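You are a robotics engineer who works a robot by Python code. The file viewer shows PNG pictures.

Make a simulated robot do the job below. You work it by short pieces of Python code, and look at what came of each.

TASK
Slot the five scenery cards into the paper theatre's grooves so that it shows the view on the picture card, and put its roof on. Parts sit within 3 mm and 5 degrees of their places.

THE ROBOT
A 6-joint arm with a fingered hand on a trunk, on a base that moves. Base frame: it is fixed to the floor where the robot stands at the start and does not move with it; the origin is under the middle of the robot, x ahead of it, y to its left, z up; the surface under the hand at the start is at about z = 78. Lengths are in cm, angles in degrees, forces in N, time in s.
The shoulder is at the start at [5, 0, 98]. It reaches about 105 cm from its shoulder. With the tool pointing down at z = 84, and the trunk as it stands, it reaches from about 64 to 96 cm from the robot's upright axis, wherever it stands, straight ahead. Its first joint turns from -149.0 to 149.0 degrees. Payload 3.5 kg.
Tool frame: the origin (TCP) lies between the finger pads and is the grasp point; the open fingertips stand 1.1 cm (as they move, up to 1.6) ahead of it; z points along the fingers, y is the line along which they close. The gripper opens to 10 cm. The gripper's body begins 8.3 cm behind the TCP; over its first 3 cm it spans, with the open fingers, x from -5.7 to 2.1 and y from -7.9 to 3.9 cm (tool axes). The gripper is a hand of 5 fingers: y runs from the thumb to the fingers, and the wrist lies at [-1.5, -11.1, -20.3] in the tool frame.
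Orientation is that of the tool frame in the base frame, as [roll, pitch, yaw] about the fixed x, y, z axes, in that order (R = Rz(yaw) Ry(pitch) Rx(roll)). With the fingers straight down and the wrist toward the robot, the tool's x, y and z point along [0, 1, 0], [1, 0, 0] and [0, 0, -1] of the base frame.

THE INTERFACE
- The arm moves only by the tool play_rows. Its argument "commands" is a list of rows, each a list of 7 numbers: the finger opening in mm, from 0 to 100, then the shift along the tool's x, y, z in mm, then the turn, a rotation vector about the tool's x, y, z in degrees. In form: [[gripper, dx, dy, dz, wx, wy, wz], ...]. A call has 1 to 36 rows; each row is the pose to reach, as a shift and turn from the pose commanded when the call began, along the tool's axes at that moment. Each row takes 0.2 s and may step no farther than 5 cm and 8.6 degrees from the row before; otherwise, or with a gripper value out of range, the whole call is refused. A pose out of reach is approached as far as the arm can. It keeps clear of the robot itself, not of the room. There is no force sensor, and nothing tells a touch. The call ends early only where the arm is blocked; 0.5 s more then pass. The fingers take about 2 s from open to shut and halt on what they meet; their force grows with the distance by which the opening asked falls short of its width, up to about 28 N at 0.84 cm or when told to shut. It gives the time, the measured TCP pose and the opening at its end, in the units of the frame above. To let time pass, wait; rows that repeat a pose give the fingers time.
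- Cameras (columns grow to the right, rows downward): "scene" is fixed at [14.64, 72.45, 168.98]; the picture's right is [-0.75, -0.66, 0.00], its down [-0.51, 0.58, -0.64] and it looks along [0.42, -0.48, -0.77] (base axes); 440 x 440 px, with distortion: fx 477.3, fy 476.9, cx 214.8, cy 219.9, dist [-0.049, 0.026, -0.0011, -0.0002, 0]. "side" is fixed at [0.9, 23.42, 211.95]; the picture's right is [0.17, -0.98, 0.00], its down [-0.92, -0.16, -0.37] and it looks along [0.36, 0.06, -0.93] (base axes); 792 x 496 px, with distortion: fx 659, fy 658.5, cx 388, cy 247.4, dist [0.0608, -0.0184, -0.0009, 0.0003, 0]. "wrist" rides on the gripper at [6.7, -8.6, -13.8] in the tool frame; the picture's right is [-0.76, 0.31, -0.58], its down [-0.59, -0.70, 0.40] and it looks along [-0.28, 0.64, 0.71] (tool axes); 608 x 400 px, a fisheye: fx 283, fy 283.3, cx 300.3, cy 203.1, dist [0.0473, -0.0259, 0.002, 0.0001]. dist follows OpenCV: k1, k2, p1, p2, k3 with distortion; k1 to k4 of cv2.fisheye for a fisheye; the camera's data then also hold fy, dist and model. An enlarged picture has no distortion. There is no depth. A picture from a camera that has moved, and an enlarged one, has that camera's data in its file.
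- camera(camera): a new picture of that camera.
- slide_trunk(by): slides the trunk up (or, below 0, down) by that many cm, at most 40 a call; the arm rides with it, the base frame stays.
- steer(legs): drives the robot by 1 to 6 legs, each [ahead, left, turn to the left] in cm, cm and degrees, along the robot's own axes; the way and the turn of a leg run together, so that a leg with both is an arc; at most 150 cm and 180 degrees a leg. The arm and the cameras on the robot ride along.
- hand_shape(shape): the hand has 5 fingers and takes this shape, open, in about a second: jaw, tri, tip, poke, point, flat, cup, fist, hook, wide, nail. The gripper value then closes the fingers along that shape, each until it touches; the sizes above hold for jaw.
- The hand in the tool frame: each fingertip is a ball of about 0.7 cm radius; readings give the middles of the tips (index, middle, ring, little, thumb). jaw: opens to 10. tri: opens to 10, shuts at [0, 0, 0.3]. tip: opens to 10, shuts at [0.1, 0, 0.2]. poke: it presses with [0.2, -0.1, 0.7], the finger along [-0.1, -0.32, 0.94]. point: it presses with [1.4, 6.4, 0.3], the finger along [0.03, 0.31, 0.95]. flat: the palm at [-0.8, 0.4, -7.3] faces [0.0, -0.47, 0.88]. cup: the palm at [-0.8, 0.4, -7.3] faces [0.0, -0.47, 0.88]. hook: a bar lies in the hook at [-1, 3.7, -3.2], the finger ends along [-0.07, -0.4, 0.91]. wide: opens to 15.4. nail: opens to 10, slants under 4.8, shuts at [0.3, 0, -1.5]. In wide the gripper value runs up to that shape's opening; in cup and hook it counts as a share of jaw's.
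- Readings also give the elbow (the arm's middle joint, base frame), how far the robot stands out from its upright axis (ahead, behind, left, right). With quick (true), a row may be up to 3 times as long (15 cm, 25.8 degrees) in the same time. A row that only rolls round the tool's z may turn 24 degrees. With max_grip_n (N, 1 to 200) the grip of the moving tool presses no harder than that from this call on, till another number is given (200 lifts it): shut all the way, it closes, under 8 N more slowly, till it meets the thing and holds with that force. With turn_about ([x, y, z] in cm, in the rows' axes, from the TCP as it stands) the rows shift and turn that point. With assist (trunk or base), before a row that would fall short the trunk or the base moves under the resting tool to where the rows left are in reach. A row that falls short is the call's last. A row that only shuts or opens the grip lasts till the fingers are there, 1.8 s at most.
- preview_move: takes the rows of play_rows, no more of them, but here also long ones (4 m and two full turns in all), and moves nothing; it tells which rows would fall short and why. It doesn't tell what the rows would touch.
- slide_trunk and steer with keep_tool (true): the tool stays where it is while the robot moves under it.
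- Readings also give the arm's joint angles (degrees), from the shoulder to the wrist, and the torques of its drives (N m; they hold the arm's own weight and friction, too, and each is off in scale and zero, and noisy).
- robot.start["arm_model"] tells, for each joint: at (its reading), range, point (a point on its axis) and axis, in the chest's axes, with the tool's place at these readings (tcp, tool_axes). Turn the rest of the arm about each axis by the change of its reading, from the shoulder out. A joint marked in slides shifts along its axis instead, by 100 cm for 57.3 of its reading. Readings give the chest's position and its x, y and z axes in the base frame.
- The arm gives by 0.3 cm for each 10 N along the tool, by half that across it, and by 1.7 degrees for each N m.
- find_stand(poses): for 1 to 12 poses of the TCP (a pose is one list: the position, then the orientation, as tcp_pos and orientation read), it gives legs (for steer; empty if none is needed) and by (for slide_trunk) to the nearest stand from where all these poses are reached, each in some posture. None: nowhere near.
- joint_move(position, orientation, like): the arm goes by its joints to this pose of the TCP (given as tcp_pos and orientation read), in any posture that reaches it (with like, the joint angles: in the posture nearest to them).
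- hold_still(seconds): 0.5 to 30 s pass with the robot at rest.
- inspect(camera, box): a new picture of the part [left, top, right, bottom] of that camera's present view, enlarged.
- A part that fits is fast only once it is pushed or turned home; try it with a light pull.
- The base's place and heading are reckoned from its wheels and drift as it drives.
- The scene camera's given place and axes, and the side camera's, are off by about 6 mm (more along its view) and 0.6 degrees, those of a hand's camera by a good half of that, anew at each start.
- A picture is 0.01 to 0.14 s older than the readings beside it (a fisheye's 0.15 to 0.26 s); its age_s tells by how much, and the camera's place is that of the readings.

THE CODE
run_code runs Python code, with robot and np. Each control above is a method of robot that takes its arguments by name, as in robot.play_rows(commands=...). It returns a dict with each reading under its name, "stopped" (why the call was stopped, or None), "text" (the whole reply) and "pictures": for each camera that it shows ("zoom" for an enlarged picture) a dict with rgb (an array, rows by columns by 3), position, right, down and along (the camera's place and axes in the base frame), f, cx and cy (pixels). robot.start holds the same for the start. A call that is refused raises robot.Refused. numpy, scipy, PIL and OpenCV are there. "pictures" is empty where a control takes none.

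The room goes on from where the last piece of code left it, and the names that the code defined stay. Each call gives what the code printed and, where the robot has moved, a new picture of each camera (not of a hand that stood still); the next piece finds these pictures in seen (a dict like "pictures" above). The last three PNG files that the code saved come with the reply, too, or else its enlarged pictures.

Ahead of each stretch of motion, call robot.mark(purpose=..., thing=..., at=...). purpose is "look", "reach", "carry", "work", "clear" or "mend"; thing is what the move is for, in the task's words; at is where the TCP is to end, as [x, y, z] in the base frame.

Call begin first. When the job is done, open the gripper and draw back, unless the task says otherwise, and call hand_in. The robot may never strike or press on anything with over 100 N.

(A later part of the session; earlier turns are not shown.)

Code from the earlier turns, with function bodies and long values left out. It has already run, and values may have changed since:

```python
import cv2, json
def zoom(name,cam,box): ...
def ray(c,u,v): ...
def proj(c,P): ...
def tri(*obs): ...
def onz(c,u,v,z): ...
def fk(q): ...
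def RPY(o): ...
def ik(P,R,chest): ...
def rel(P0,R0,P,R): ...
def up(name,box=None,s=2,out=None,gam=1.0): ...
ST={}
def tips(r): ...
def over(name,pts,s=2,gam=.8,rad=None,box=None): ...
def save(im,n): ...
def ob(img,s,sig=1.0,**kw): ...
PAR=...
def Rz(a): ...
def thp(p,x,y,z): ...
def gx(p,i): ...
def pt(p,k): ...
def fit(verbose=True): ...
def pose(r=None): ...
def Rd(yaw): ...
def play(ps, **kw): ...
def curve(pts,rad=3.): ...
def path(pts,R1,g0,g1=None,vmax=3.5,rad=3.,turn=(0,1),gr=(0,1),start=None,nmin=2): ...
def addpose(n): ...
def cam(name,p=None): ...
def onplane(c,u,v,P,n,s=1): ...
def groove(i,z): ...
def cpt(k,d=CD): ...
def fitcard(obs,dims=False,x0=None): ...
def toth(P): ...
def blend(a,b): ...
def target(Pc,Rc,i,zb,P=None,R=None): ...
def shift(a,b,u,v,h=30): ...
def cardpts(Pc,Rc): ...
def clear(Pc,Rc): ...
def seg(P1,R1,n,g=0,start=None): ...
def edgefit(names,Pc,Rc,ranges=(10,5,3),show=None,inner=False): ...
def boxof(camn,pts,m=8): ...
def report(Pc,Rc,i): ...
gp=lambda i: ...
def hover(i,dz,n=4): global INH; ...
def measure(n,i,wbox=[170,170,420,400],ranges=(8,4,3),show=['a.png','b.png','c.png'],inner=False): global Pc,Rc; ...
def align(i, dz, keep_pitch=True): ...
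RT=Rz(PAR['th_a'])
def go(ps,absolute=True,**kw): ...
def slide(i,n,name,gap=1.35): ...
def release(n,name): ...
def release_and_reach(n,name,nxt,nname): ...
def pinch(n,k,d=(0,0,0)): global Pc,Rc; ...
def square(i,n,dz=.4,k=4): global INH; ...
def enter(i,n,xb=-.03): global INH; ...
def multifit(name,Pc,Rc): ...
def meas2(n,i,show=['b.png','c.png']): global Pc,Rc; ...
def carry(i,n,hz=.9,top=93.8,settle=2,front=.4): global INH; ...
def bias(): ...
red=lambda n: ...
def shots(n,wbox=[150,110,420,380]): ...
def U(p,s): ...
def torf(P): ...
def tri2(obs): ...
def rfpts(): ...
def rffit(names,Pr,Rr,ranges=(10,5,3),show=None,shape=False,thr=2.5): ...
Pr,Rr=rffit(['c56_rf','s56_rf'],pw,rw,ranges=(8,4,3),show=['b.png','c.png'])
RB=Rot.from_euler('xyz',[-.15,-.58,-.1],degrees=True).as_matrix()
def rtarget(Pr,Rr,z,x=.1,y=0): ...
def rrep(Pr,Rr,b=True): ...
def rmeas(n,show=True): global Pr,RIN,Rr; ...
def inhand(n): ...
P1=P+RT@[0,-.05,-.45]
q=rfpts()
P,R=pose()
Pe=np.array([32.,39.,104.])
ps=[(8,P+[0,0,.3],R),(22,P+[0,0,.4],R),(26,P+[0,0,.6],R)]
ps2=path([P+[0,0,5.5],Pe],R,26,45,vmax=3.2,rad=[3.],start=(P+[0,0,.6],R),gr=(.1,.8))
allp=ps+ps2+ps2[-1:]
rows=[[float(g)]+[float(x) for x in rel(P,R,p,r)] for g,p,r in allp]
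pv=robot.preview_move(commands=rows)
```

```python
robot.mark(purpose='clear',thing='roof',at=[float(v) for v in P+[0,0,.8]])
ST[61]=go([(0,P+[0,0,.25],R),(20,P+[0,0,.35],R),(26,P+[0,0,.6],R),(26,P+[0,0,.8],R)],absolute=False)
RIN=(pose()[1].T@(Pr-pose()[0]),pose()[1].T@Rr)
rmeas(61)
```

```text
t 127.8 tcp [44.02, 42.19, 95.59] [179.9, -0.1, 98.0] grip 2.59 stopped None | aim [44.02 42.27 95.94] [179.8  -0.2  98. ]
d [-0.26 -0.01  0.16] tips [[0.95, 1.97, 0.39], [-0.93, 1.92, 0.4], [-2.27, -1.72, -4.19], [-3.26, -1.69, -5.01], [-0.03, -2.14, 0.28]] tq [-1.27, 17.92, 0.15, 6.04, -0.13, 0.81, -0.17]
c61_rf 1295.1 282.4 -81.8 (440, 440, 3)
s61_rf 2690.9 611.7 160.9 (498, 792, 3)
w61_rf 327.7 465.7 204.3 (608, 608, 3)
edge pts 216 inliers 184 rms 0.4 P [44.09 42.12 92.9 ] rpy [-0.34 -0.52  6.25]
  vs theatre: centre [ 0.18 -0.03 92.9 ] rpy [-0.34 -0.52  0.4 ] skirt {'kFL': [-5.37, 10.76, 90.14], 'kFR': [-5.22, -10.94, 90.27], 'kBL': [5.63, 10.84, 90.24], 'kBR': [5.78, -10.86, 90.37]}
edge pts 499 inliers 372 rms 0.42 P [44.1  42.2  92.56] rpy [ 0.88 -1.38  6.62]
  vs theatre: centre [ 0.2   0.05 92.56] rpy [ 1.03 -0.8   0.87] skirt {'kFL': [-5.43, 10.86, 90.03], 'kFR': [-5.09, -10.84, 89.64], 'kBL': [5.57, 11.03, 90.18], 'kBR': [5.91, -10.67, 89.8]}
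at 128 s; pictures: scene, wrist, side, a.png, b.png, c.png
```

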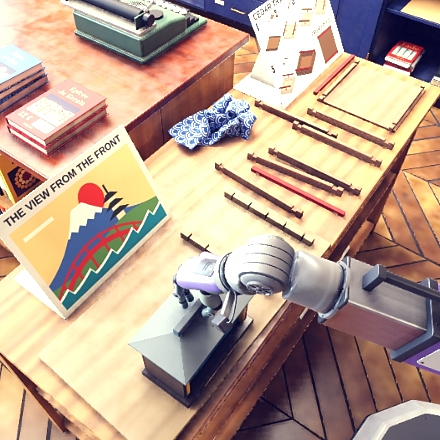

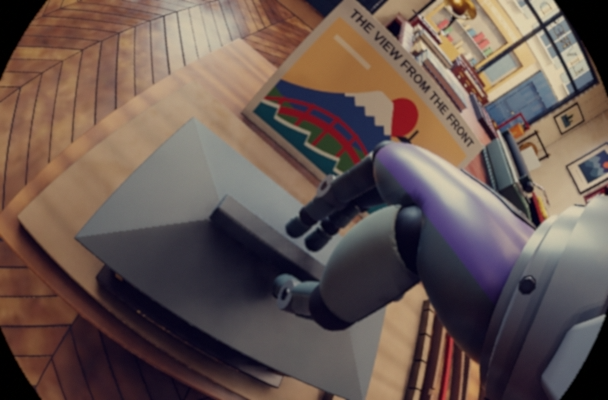

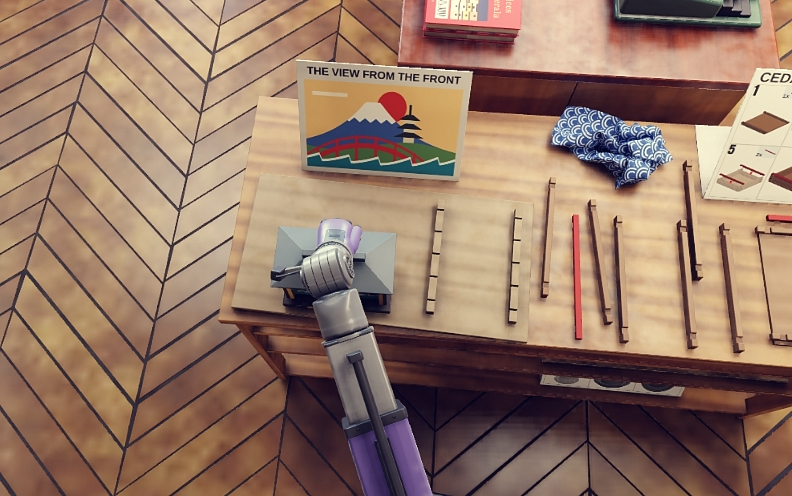

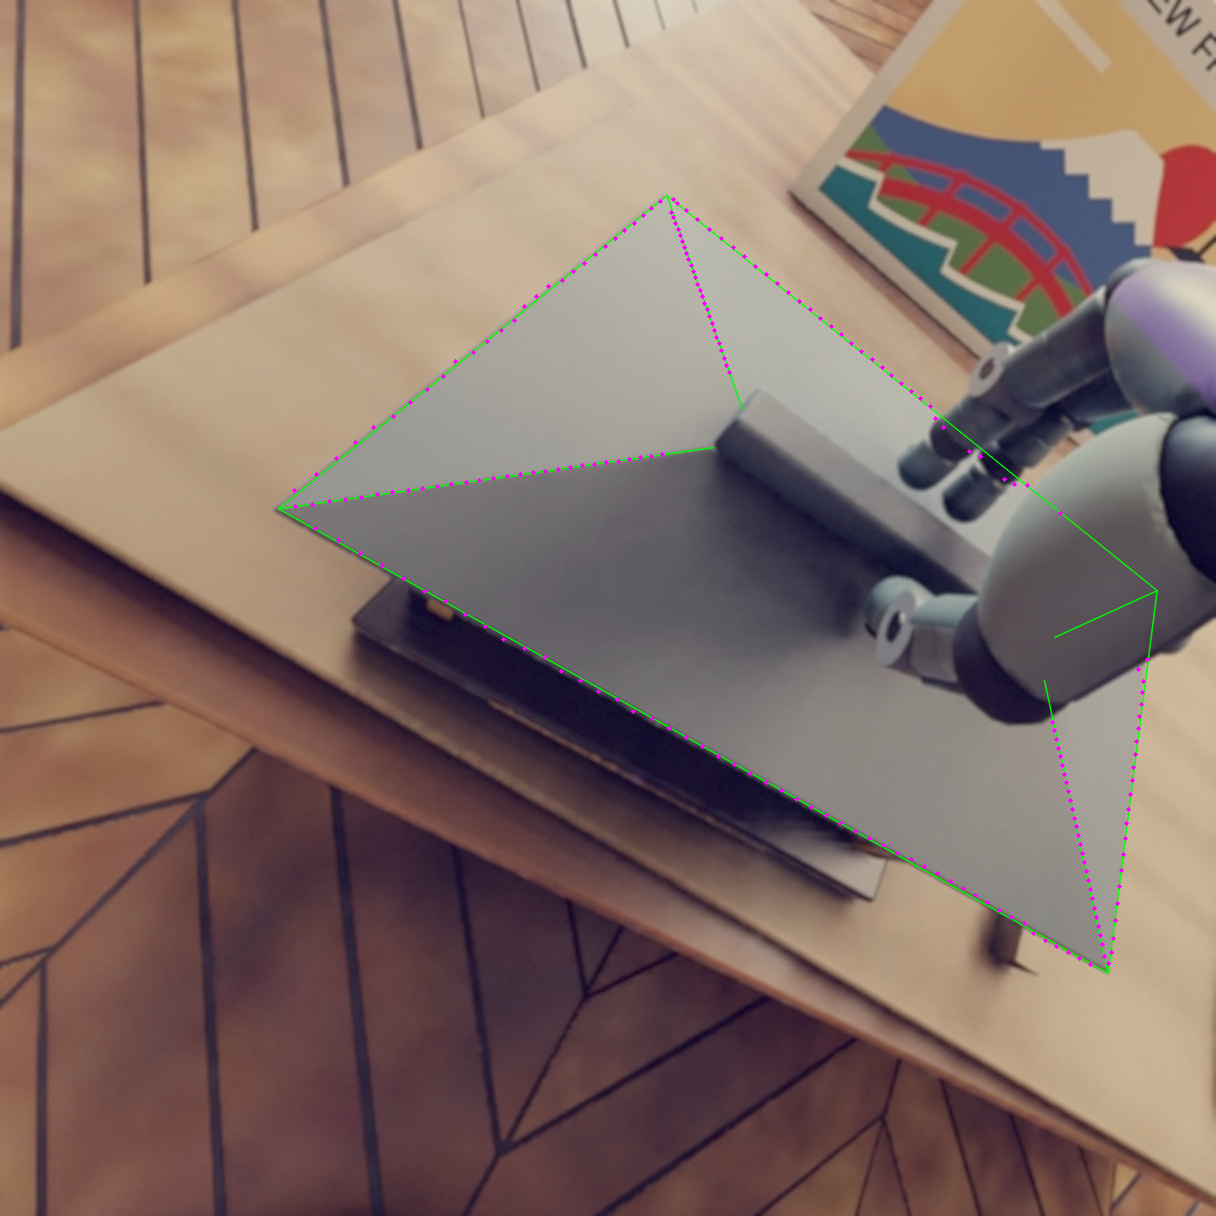

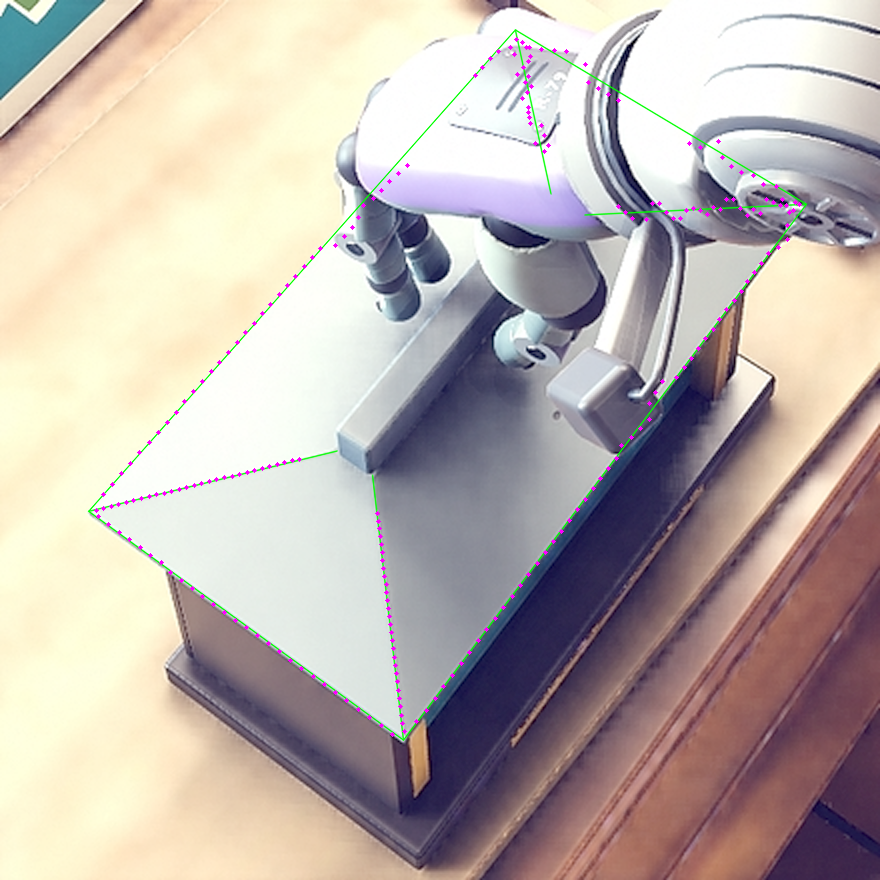

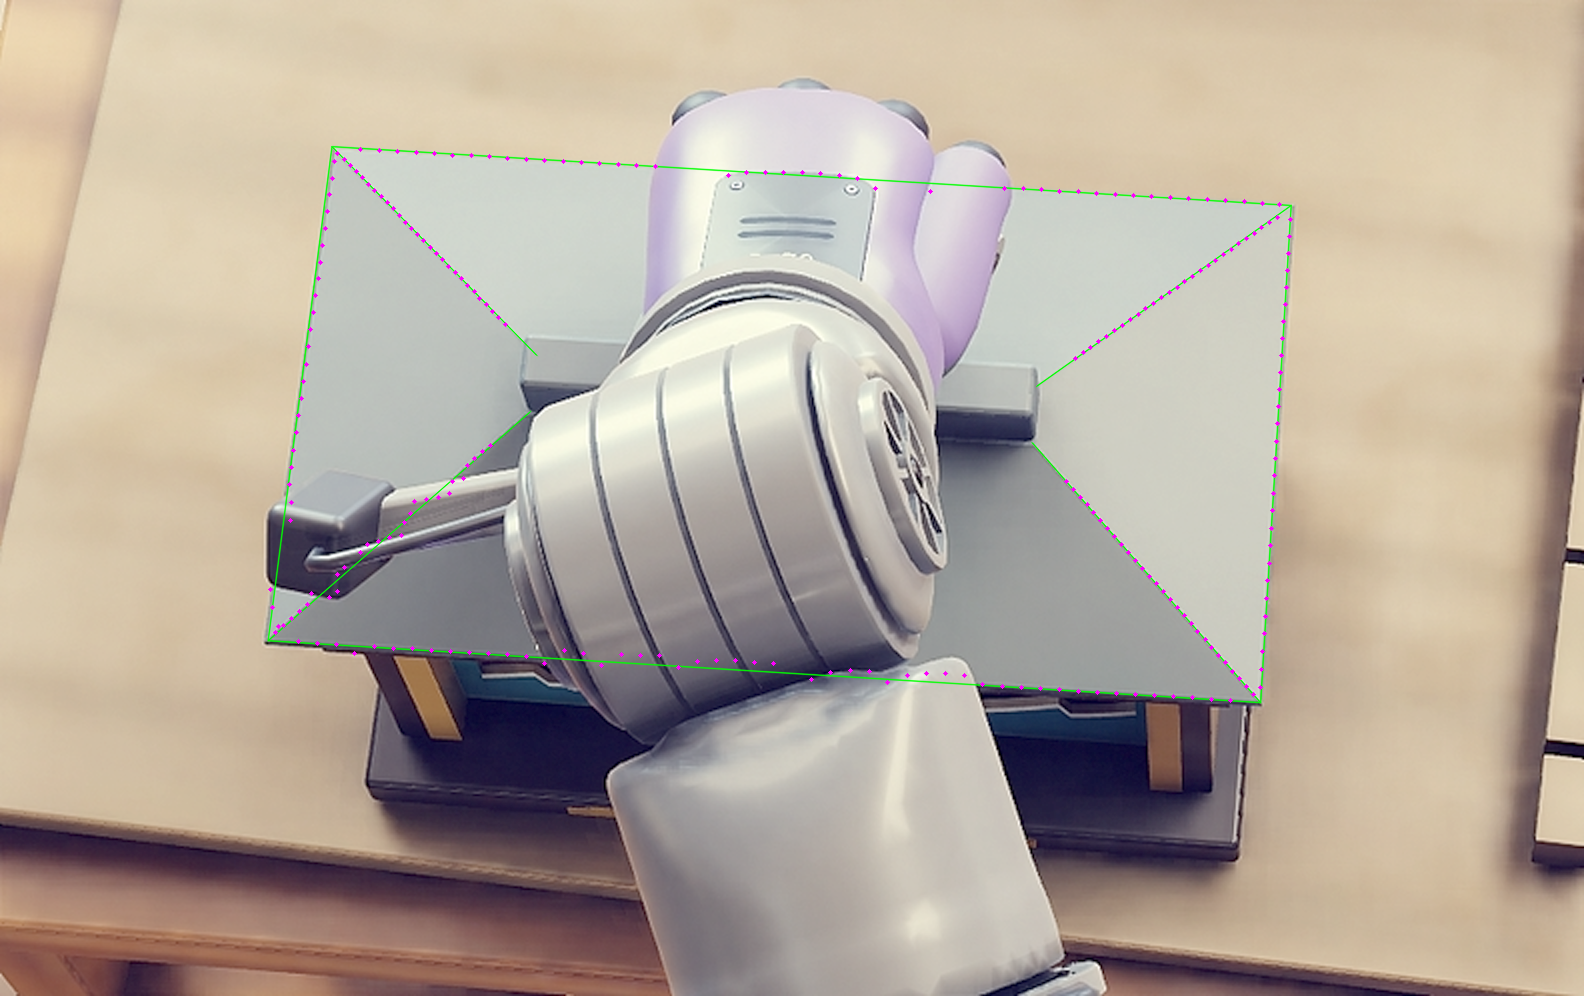

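```python
P,R=pose()
Pe=np.array([26.,38.,102.])
ps=path([P+[0,0,4.8],Pe],R,26,45,vmax=3.6,rad=[3.],gr=(.1,.8));ps+=ps[-1:]
rows=[[float(g)]+[float(x) for x in rel(P,R,p,r)] for g,p,r in ps]
pv=robot.preview_move(commands=rows);print(pv['text'])
for g,p,r in ps: print(round(g),p.round(1),end='; ')
if 'every row is in reach' in pv['text']:
    robot.mark(purpose='clear',thing='roof',at=[float(v) for v in Pe])
    ST[62]=go(ps,absolute=False)
    zoom('c62_rf','scene',[118,258,268,408]); zoom('s62_rf','side',[262,215,408,320]); zoom('w62_rf','wrist',[130,60,370,300])
    Pr,Rr=rffit(['c62_rf','s62_rf'],thp(PAR,.14,0,92.74),RT@Rz(.6)@RB,ranges=(5,4,3),show=['b.png','c.png']);rrep(Pr,Rr)
    up('w62_rf',s=2,out='a.png',gam=.6)
```

```text
would fall short: row 8, 9, 10, 11 (row 8: joint 3 at its end (1 is at the shoulder); short by 0.4 cm and 0.0 degrees; the last pose is in reach with the trunk moved by -5.0 cm; with assist the robot looks for a place from which the rows are in reach)
fingertips at the last pose, as now bent (base frame): [[27.7, 39.2, 101.7], [28.1, 37.4, 101.7], [24.6, 35.5, 106.3], [24.8, 34.5, 107.1], [23.9, 37.7, 101.8]]
26 [44.  42.2 96.2]; 26 [44.  42.2 97.9]; 29 [ 42.9  41.9 100.1]; 33 [ 40.1  41.3 100.7]; 37 [ 36.8  40.5 101. ]; 41 [ 33.6  39.8 101.3]; 45 [ 30.7  39.1 101.6]; 45 [ 28.3  38.5 101.8]; 45 [ 26.6  38.1 101.9]; 45 [ 26.  38. 102.]; 45 [ 26.  38. 102.];
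at 128 s; pictures: scene, wrist, side
```

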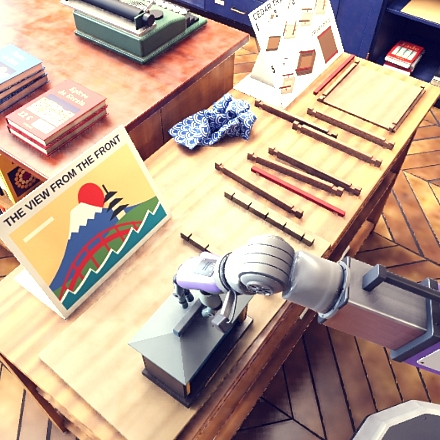

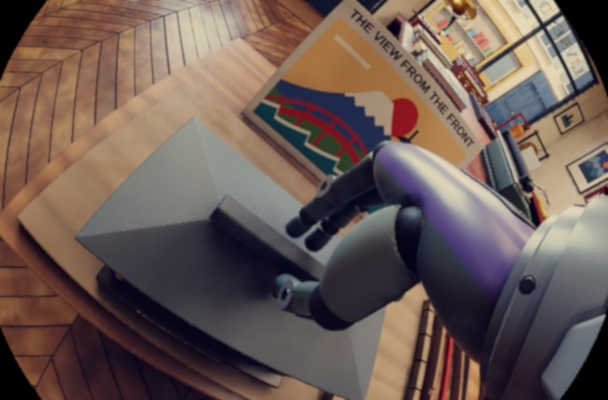

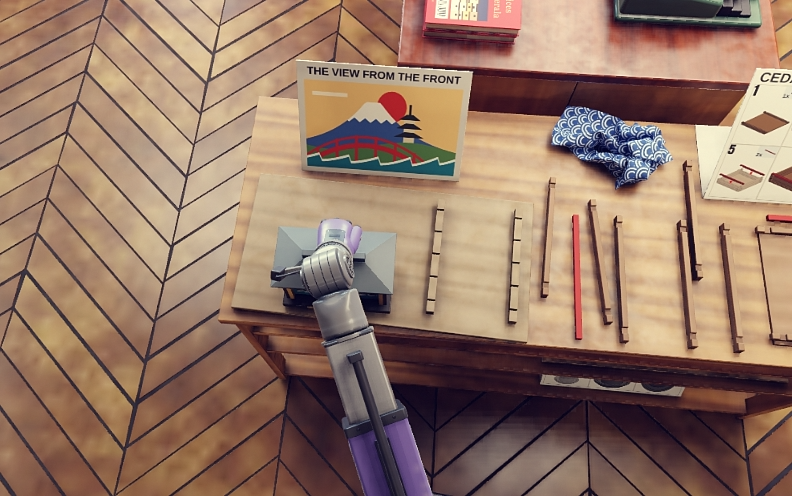

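```python
P,R=pose()
for Pe in([27.,38.,106.],[28.,39.,106.],[30.,39.,105.]):
    Pe=np.array(Pe)
    ps=path([P+[0,0,5.],Pe],R,26,45,vmax=3.6,rad=[3.],gr=(.1,.8));ps+=ps[-1:]
    rows=[[float(g)]+[float(x) for x in rel(P,R,p,r)] for g,p,r in ps]
    pv=robot.preview_move(commands=rows);print(Pe,pv['text'][:80])
    if 'every row is in reach' in pv['text']: break
else: raise SystemExit
robot.mark(purpose='clear',thing='roof',at=[float(v) for v in Pe])
ST[62]=go(ps,absolute=False)
zoom('c62_rf','scene',[118,258,268,408]); zoom('s62_rf','side',[262,215,408,320]); zoom('w62_rf','wrist',[150,60,390,300])
Pr,Rr=rffit(['c62_rf','s62_rf'],thp(PAR,.14,0,92.74),RT@Rz(.6)@RB,ranges=(5,4,3),show=['b.png','c.png']);rrep(Pr,Rr)
up('w62_rf',s=2,out='a.png',gam=.6)
```

```text
[ 27.  38. 106.] every row is in reach
fingertips at the last pose, as now bent (base frame): [[2
t 130.2 tcp [26.97, 37.86, 106.02] [179.8, -0.1, 98.0] grip 4.37 stopped None | aim [ 27.  38. 106.] [179.9  -0.1  98. ]
d [-0.23  0.13  0.14] tips [[0.86, 3.0, 0.41], [-0.95, 2.84, 0.42], [-2.3, -1.7, -3.93], [-3.34, -1.55, -4.84], [0.02, -3.04, 0.22]] tq [-0.84, 13.05, 0.85, 13.68, -0.04, 0.74, -0.21]
c62_rf 1381.5 283.7 -110.6 (440, 440, 3)
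s62_rf 3127.4 646.9 153.6 (498, 792, 3)
w62_rf 612.0 389.8 369.9 (608, 608, 3)
edge pts 522 inliers 510 rms 0.41 P [44.02 42.17 92.79] rpy [-0.37 -0.88  6.29]
  vs theatre: centre [ 0.12  0.02 92.79] rpy [-0.22 -0.3   0.53] skirt {'kFL': [-5.47, 10.81, 90.07], 'kFR': [-5.27, -10.89, 90.16], 'kBL': [5.53, 10.91, 90.13], 'kBR': [5.73, -10.78, 90.21]}
at 130 s; pictures: scene, wrist, side, b.png, c.png, a.png
```

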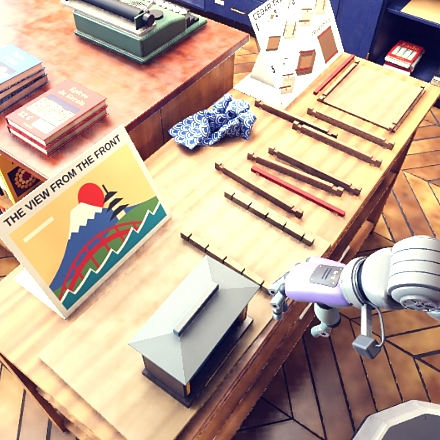

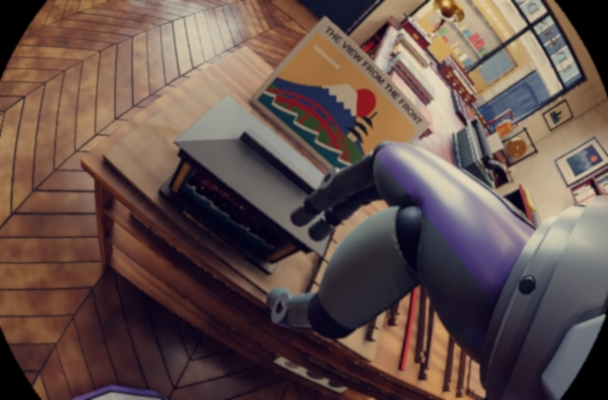

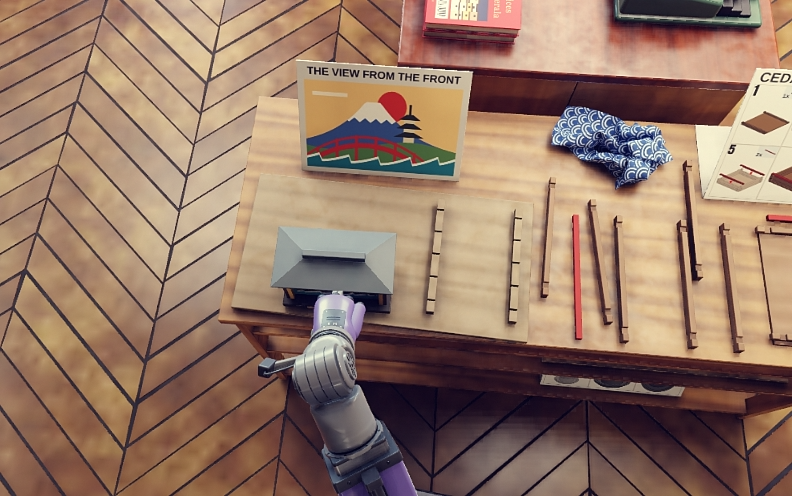

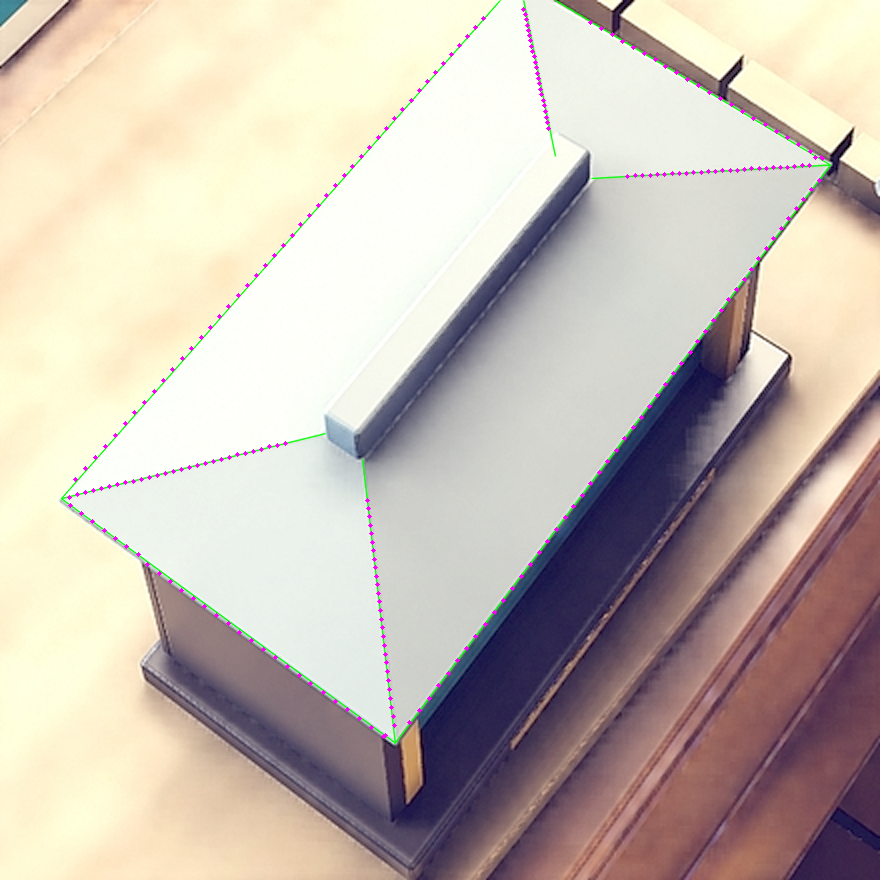

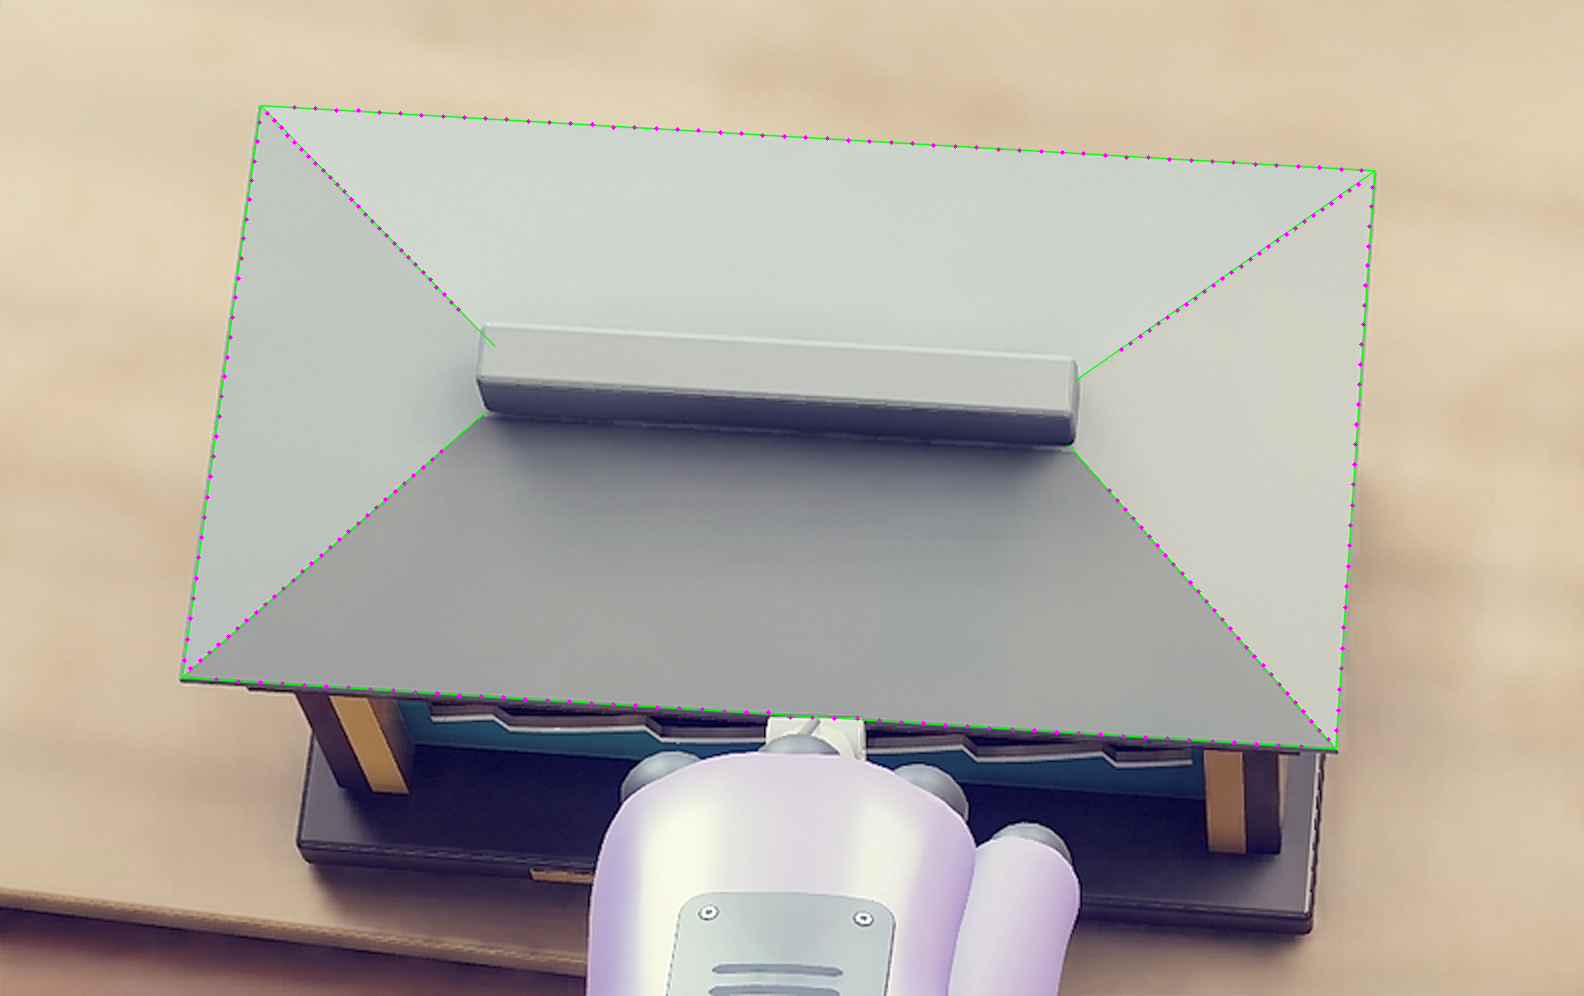

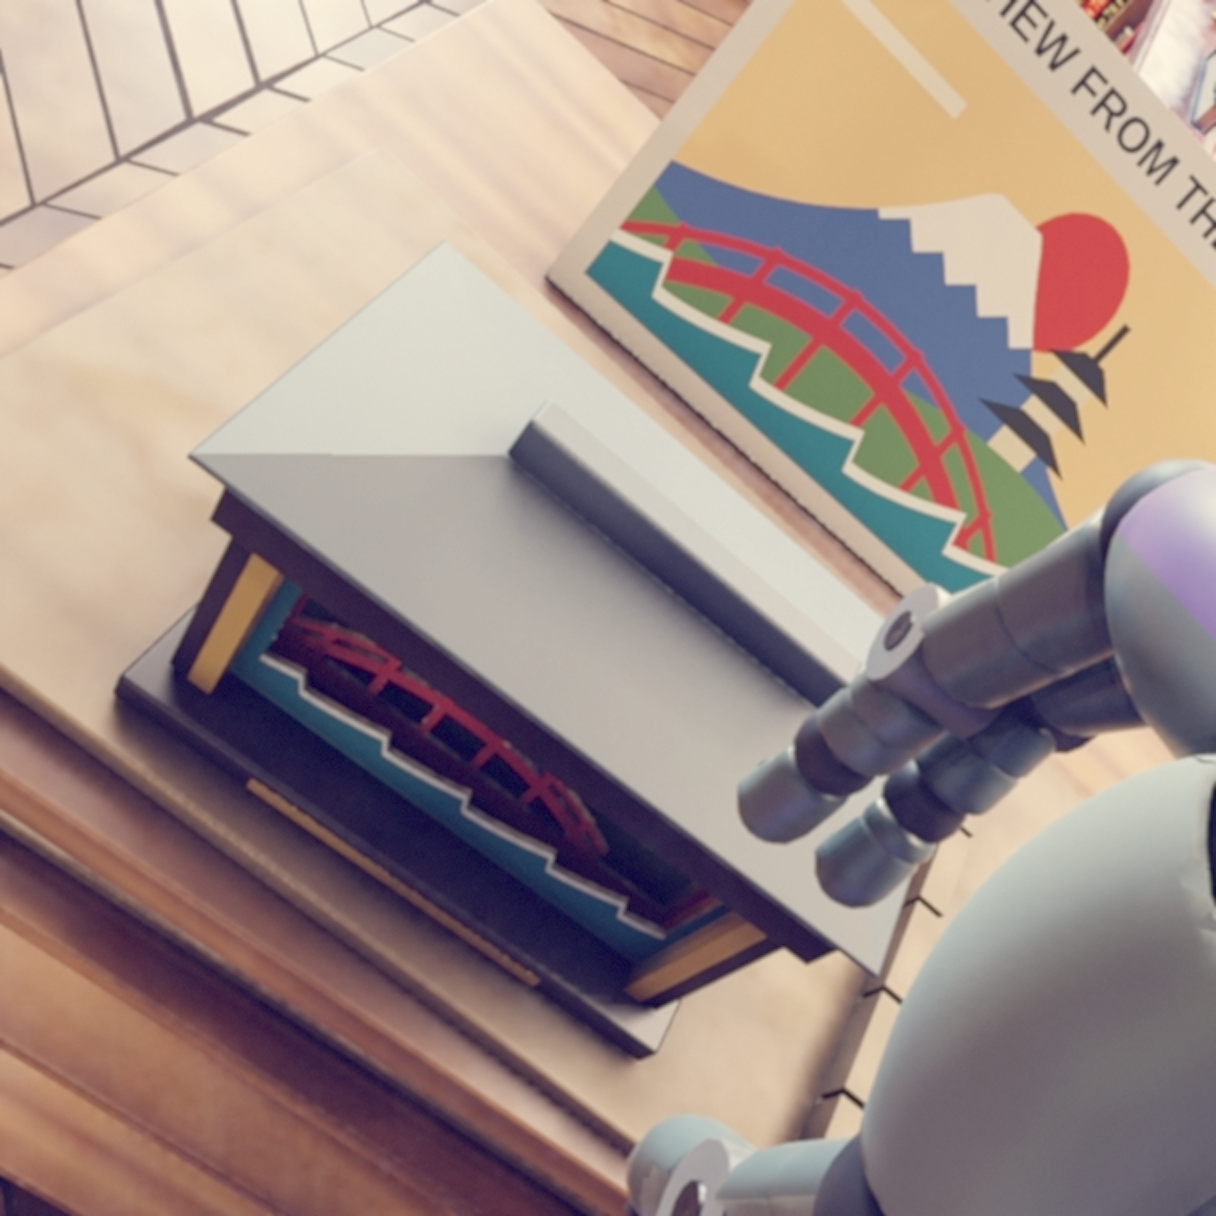

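```python
for nm,w,s in(('skirt FL',(211,519),(248,690)),('skirt FR',(807,962),(1298,755)),('eave FL',(190,456),(181,679)),('eave FR',(879,975),(1338,749)),('wall foot L',(172,663),(337,786)),('post foot L',(209,694),(409,795))):
    X,e=tri2([('w62_rf',w,2),('s62_rf',s,2)]);print(nm,toth(X)[0].round(2),e)
print('wall top',PAR['th_z'],'floor',PAR['th_z0'])
print(ST[62]['grip_width'],ST[62]['tcp_pos'])
a=robot.start['pictures']['side']['rgb'];b=robot.camera(camera='side')['pictures']['side']['rgb']
save(np.vstack([a,b]),'a.png')
```

```text
skirt FL [-5.38 10.86 89.41] [-0.9 -0.9  1.1  0.1]
skirt FR [ -5.43 -10.89  90.06] [-0.  -2.   0.7  1.1]
eave FL [-6.11 11.7  92.13] [-0.8 -0.7  0.9  0. ]
eave FR [ -6.22 -11.77  93.  ] [-0.  -3.2  1.1  1.9]
wall foot L [-4.49 10.44 80.07] [-1.7 -2.3  1.9  0.5]
post foot L [-4.52  8.88 79.87] [-1.1 -1.8  1.4  0.5]
wall top 90.53245158026297 floor 80.51861599841699
4.37 [26.97, 37.86, 106.02]
at 130 s; pictures: a.png
```

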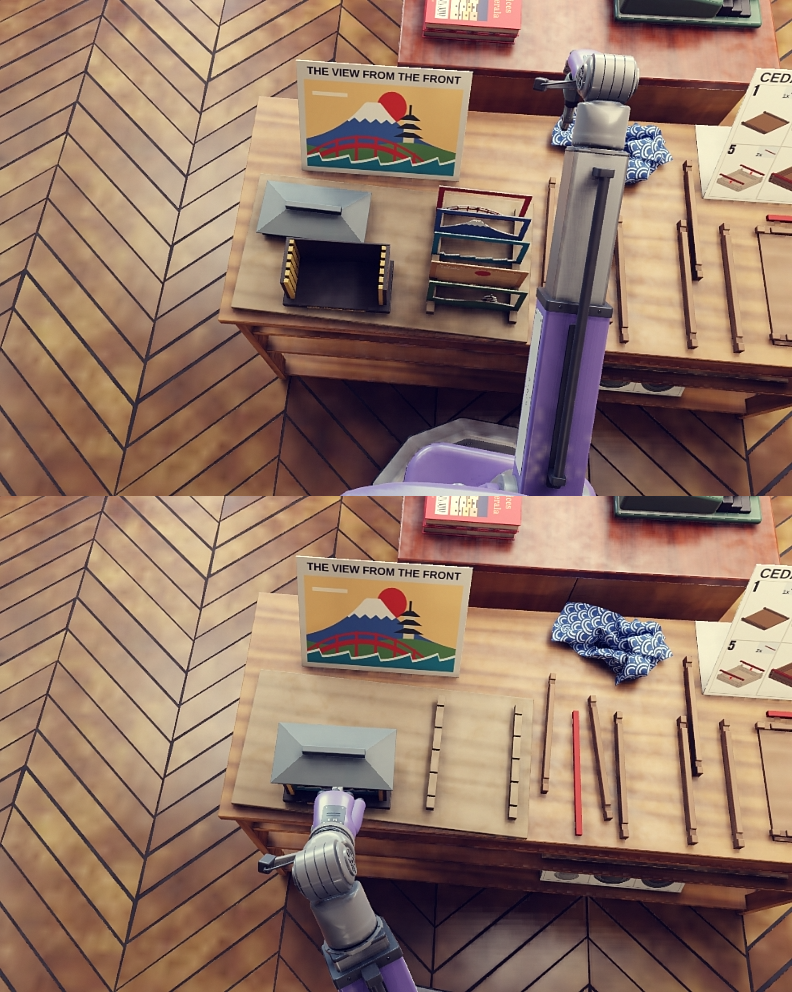

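```python
zoom('w63_rf','wrist',[150,110,340,300])
pw,rw=rffit(['w63_rf'],Pr,Rr,ranges=(12,8,4,3));rrep(pw,rw,False)
pts=[pt(PAR,k) for k in('th_wL','th_wR','th_bFL','th_bFR')]
q=rfpts()
im=over(cam('w63_rf'),pts+[Pr+Rr@q[k] for k in('eFL','eFR','eBL')],s=2,gam=.55);save(im,'a.png')
for nm,w,s in(('wall foot R',(653,1005),(1280,853)),('post foot R',(626,992),(1210,851))):
    X,e=tri2([('w62_rf',w,2),('s62_rf',s,2)]);print(nm,toth(X)[0].round(2),e)
```

```text
w63_rf 799.0 486.7 297.2 (608, 608, 3)
edge pts 184 inliers 144 rms 0.34 P [44.48 42.33 92.02] rpy [-0.5  -2.24  6.05]
  vs theatre: centre [ 0.59  0.14 92.02] rpy [-0.5  -2.24  0.19] skirt {'kFL': [-4.83, 10.95, 89.07], 'kFR': [-4.76, -10.75, 89.25], 'kBL': [6.16, 10.98, 89.5], 'kBR': [6.23, -10.72, 89.68]}
wall foot R [ -4.6  -10.4   80.43] [ 0.  -0.8  0.2  0.4]
post foot R [-4.89 -8.93 80.95] [ 0.1 -3.9  1.1  2. ]
at 130 s; pictures: a.png
```

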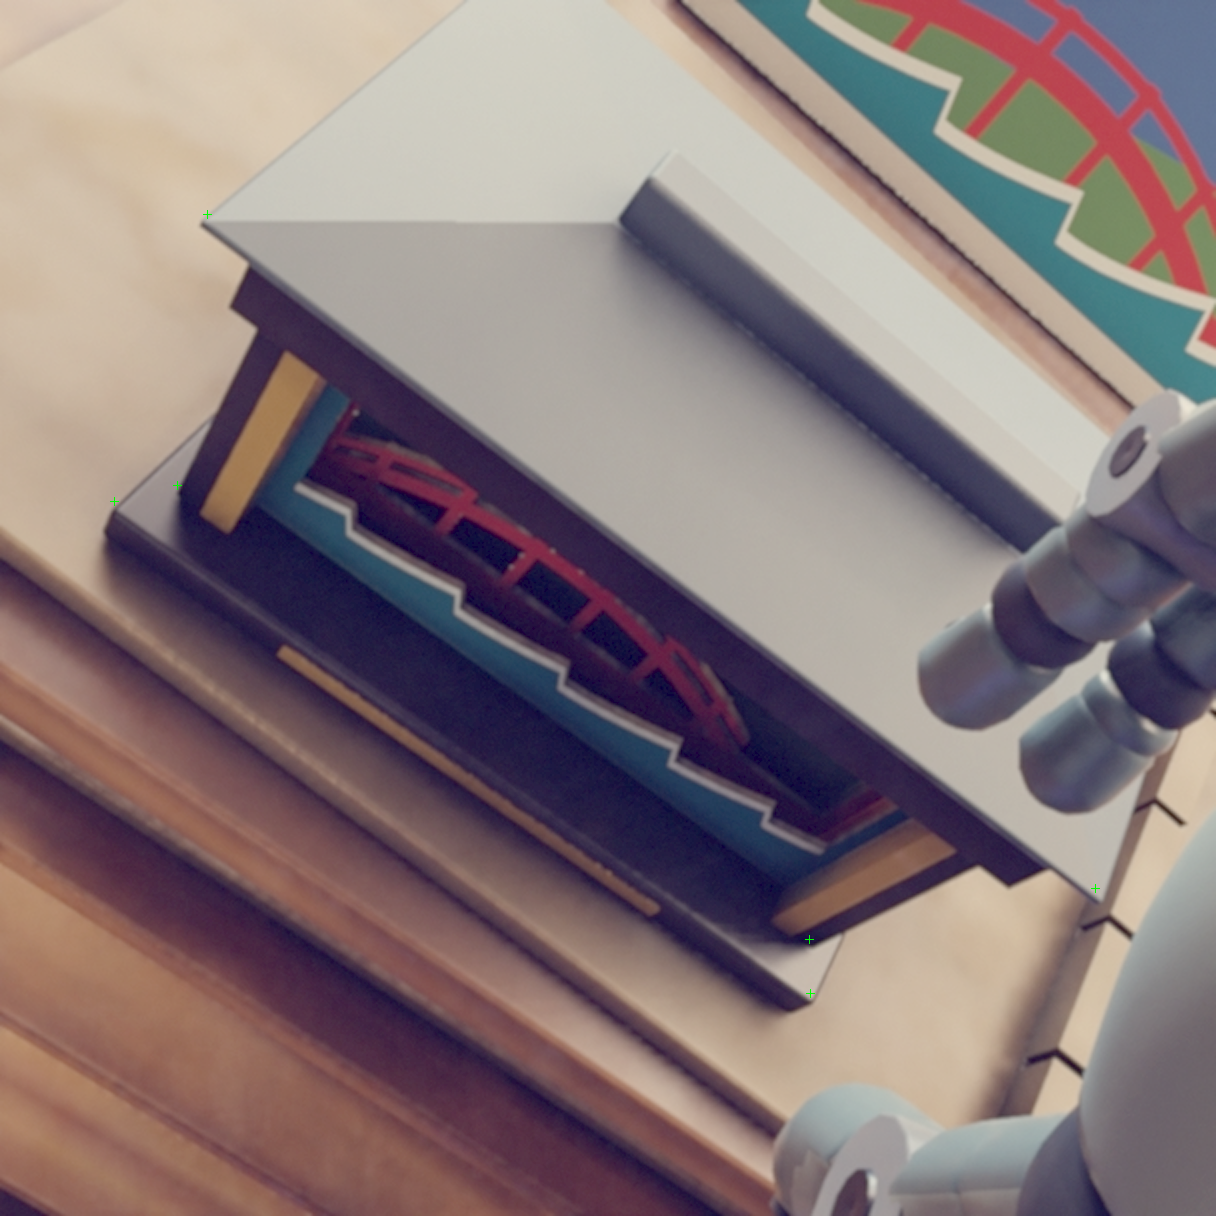

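Request:
hand_in()

```text
Handed in.
```

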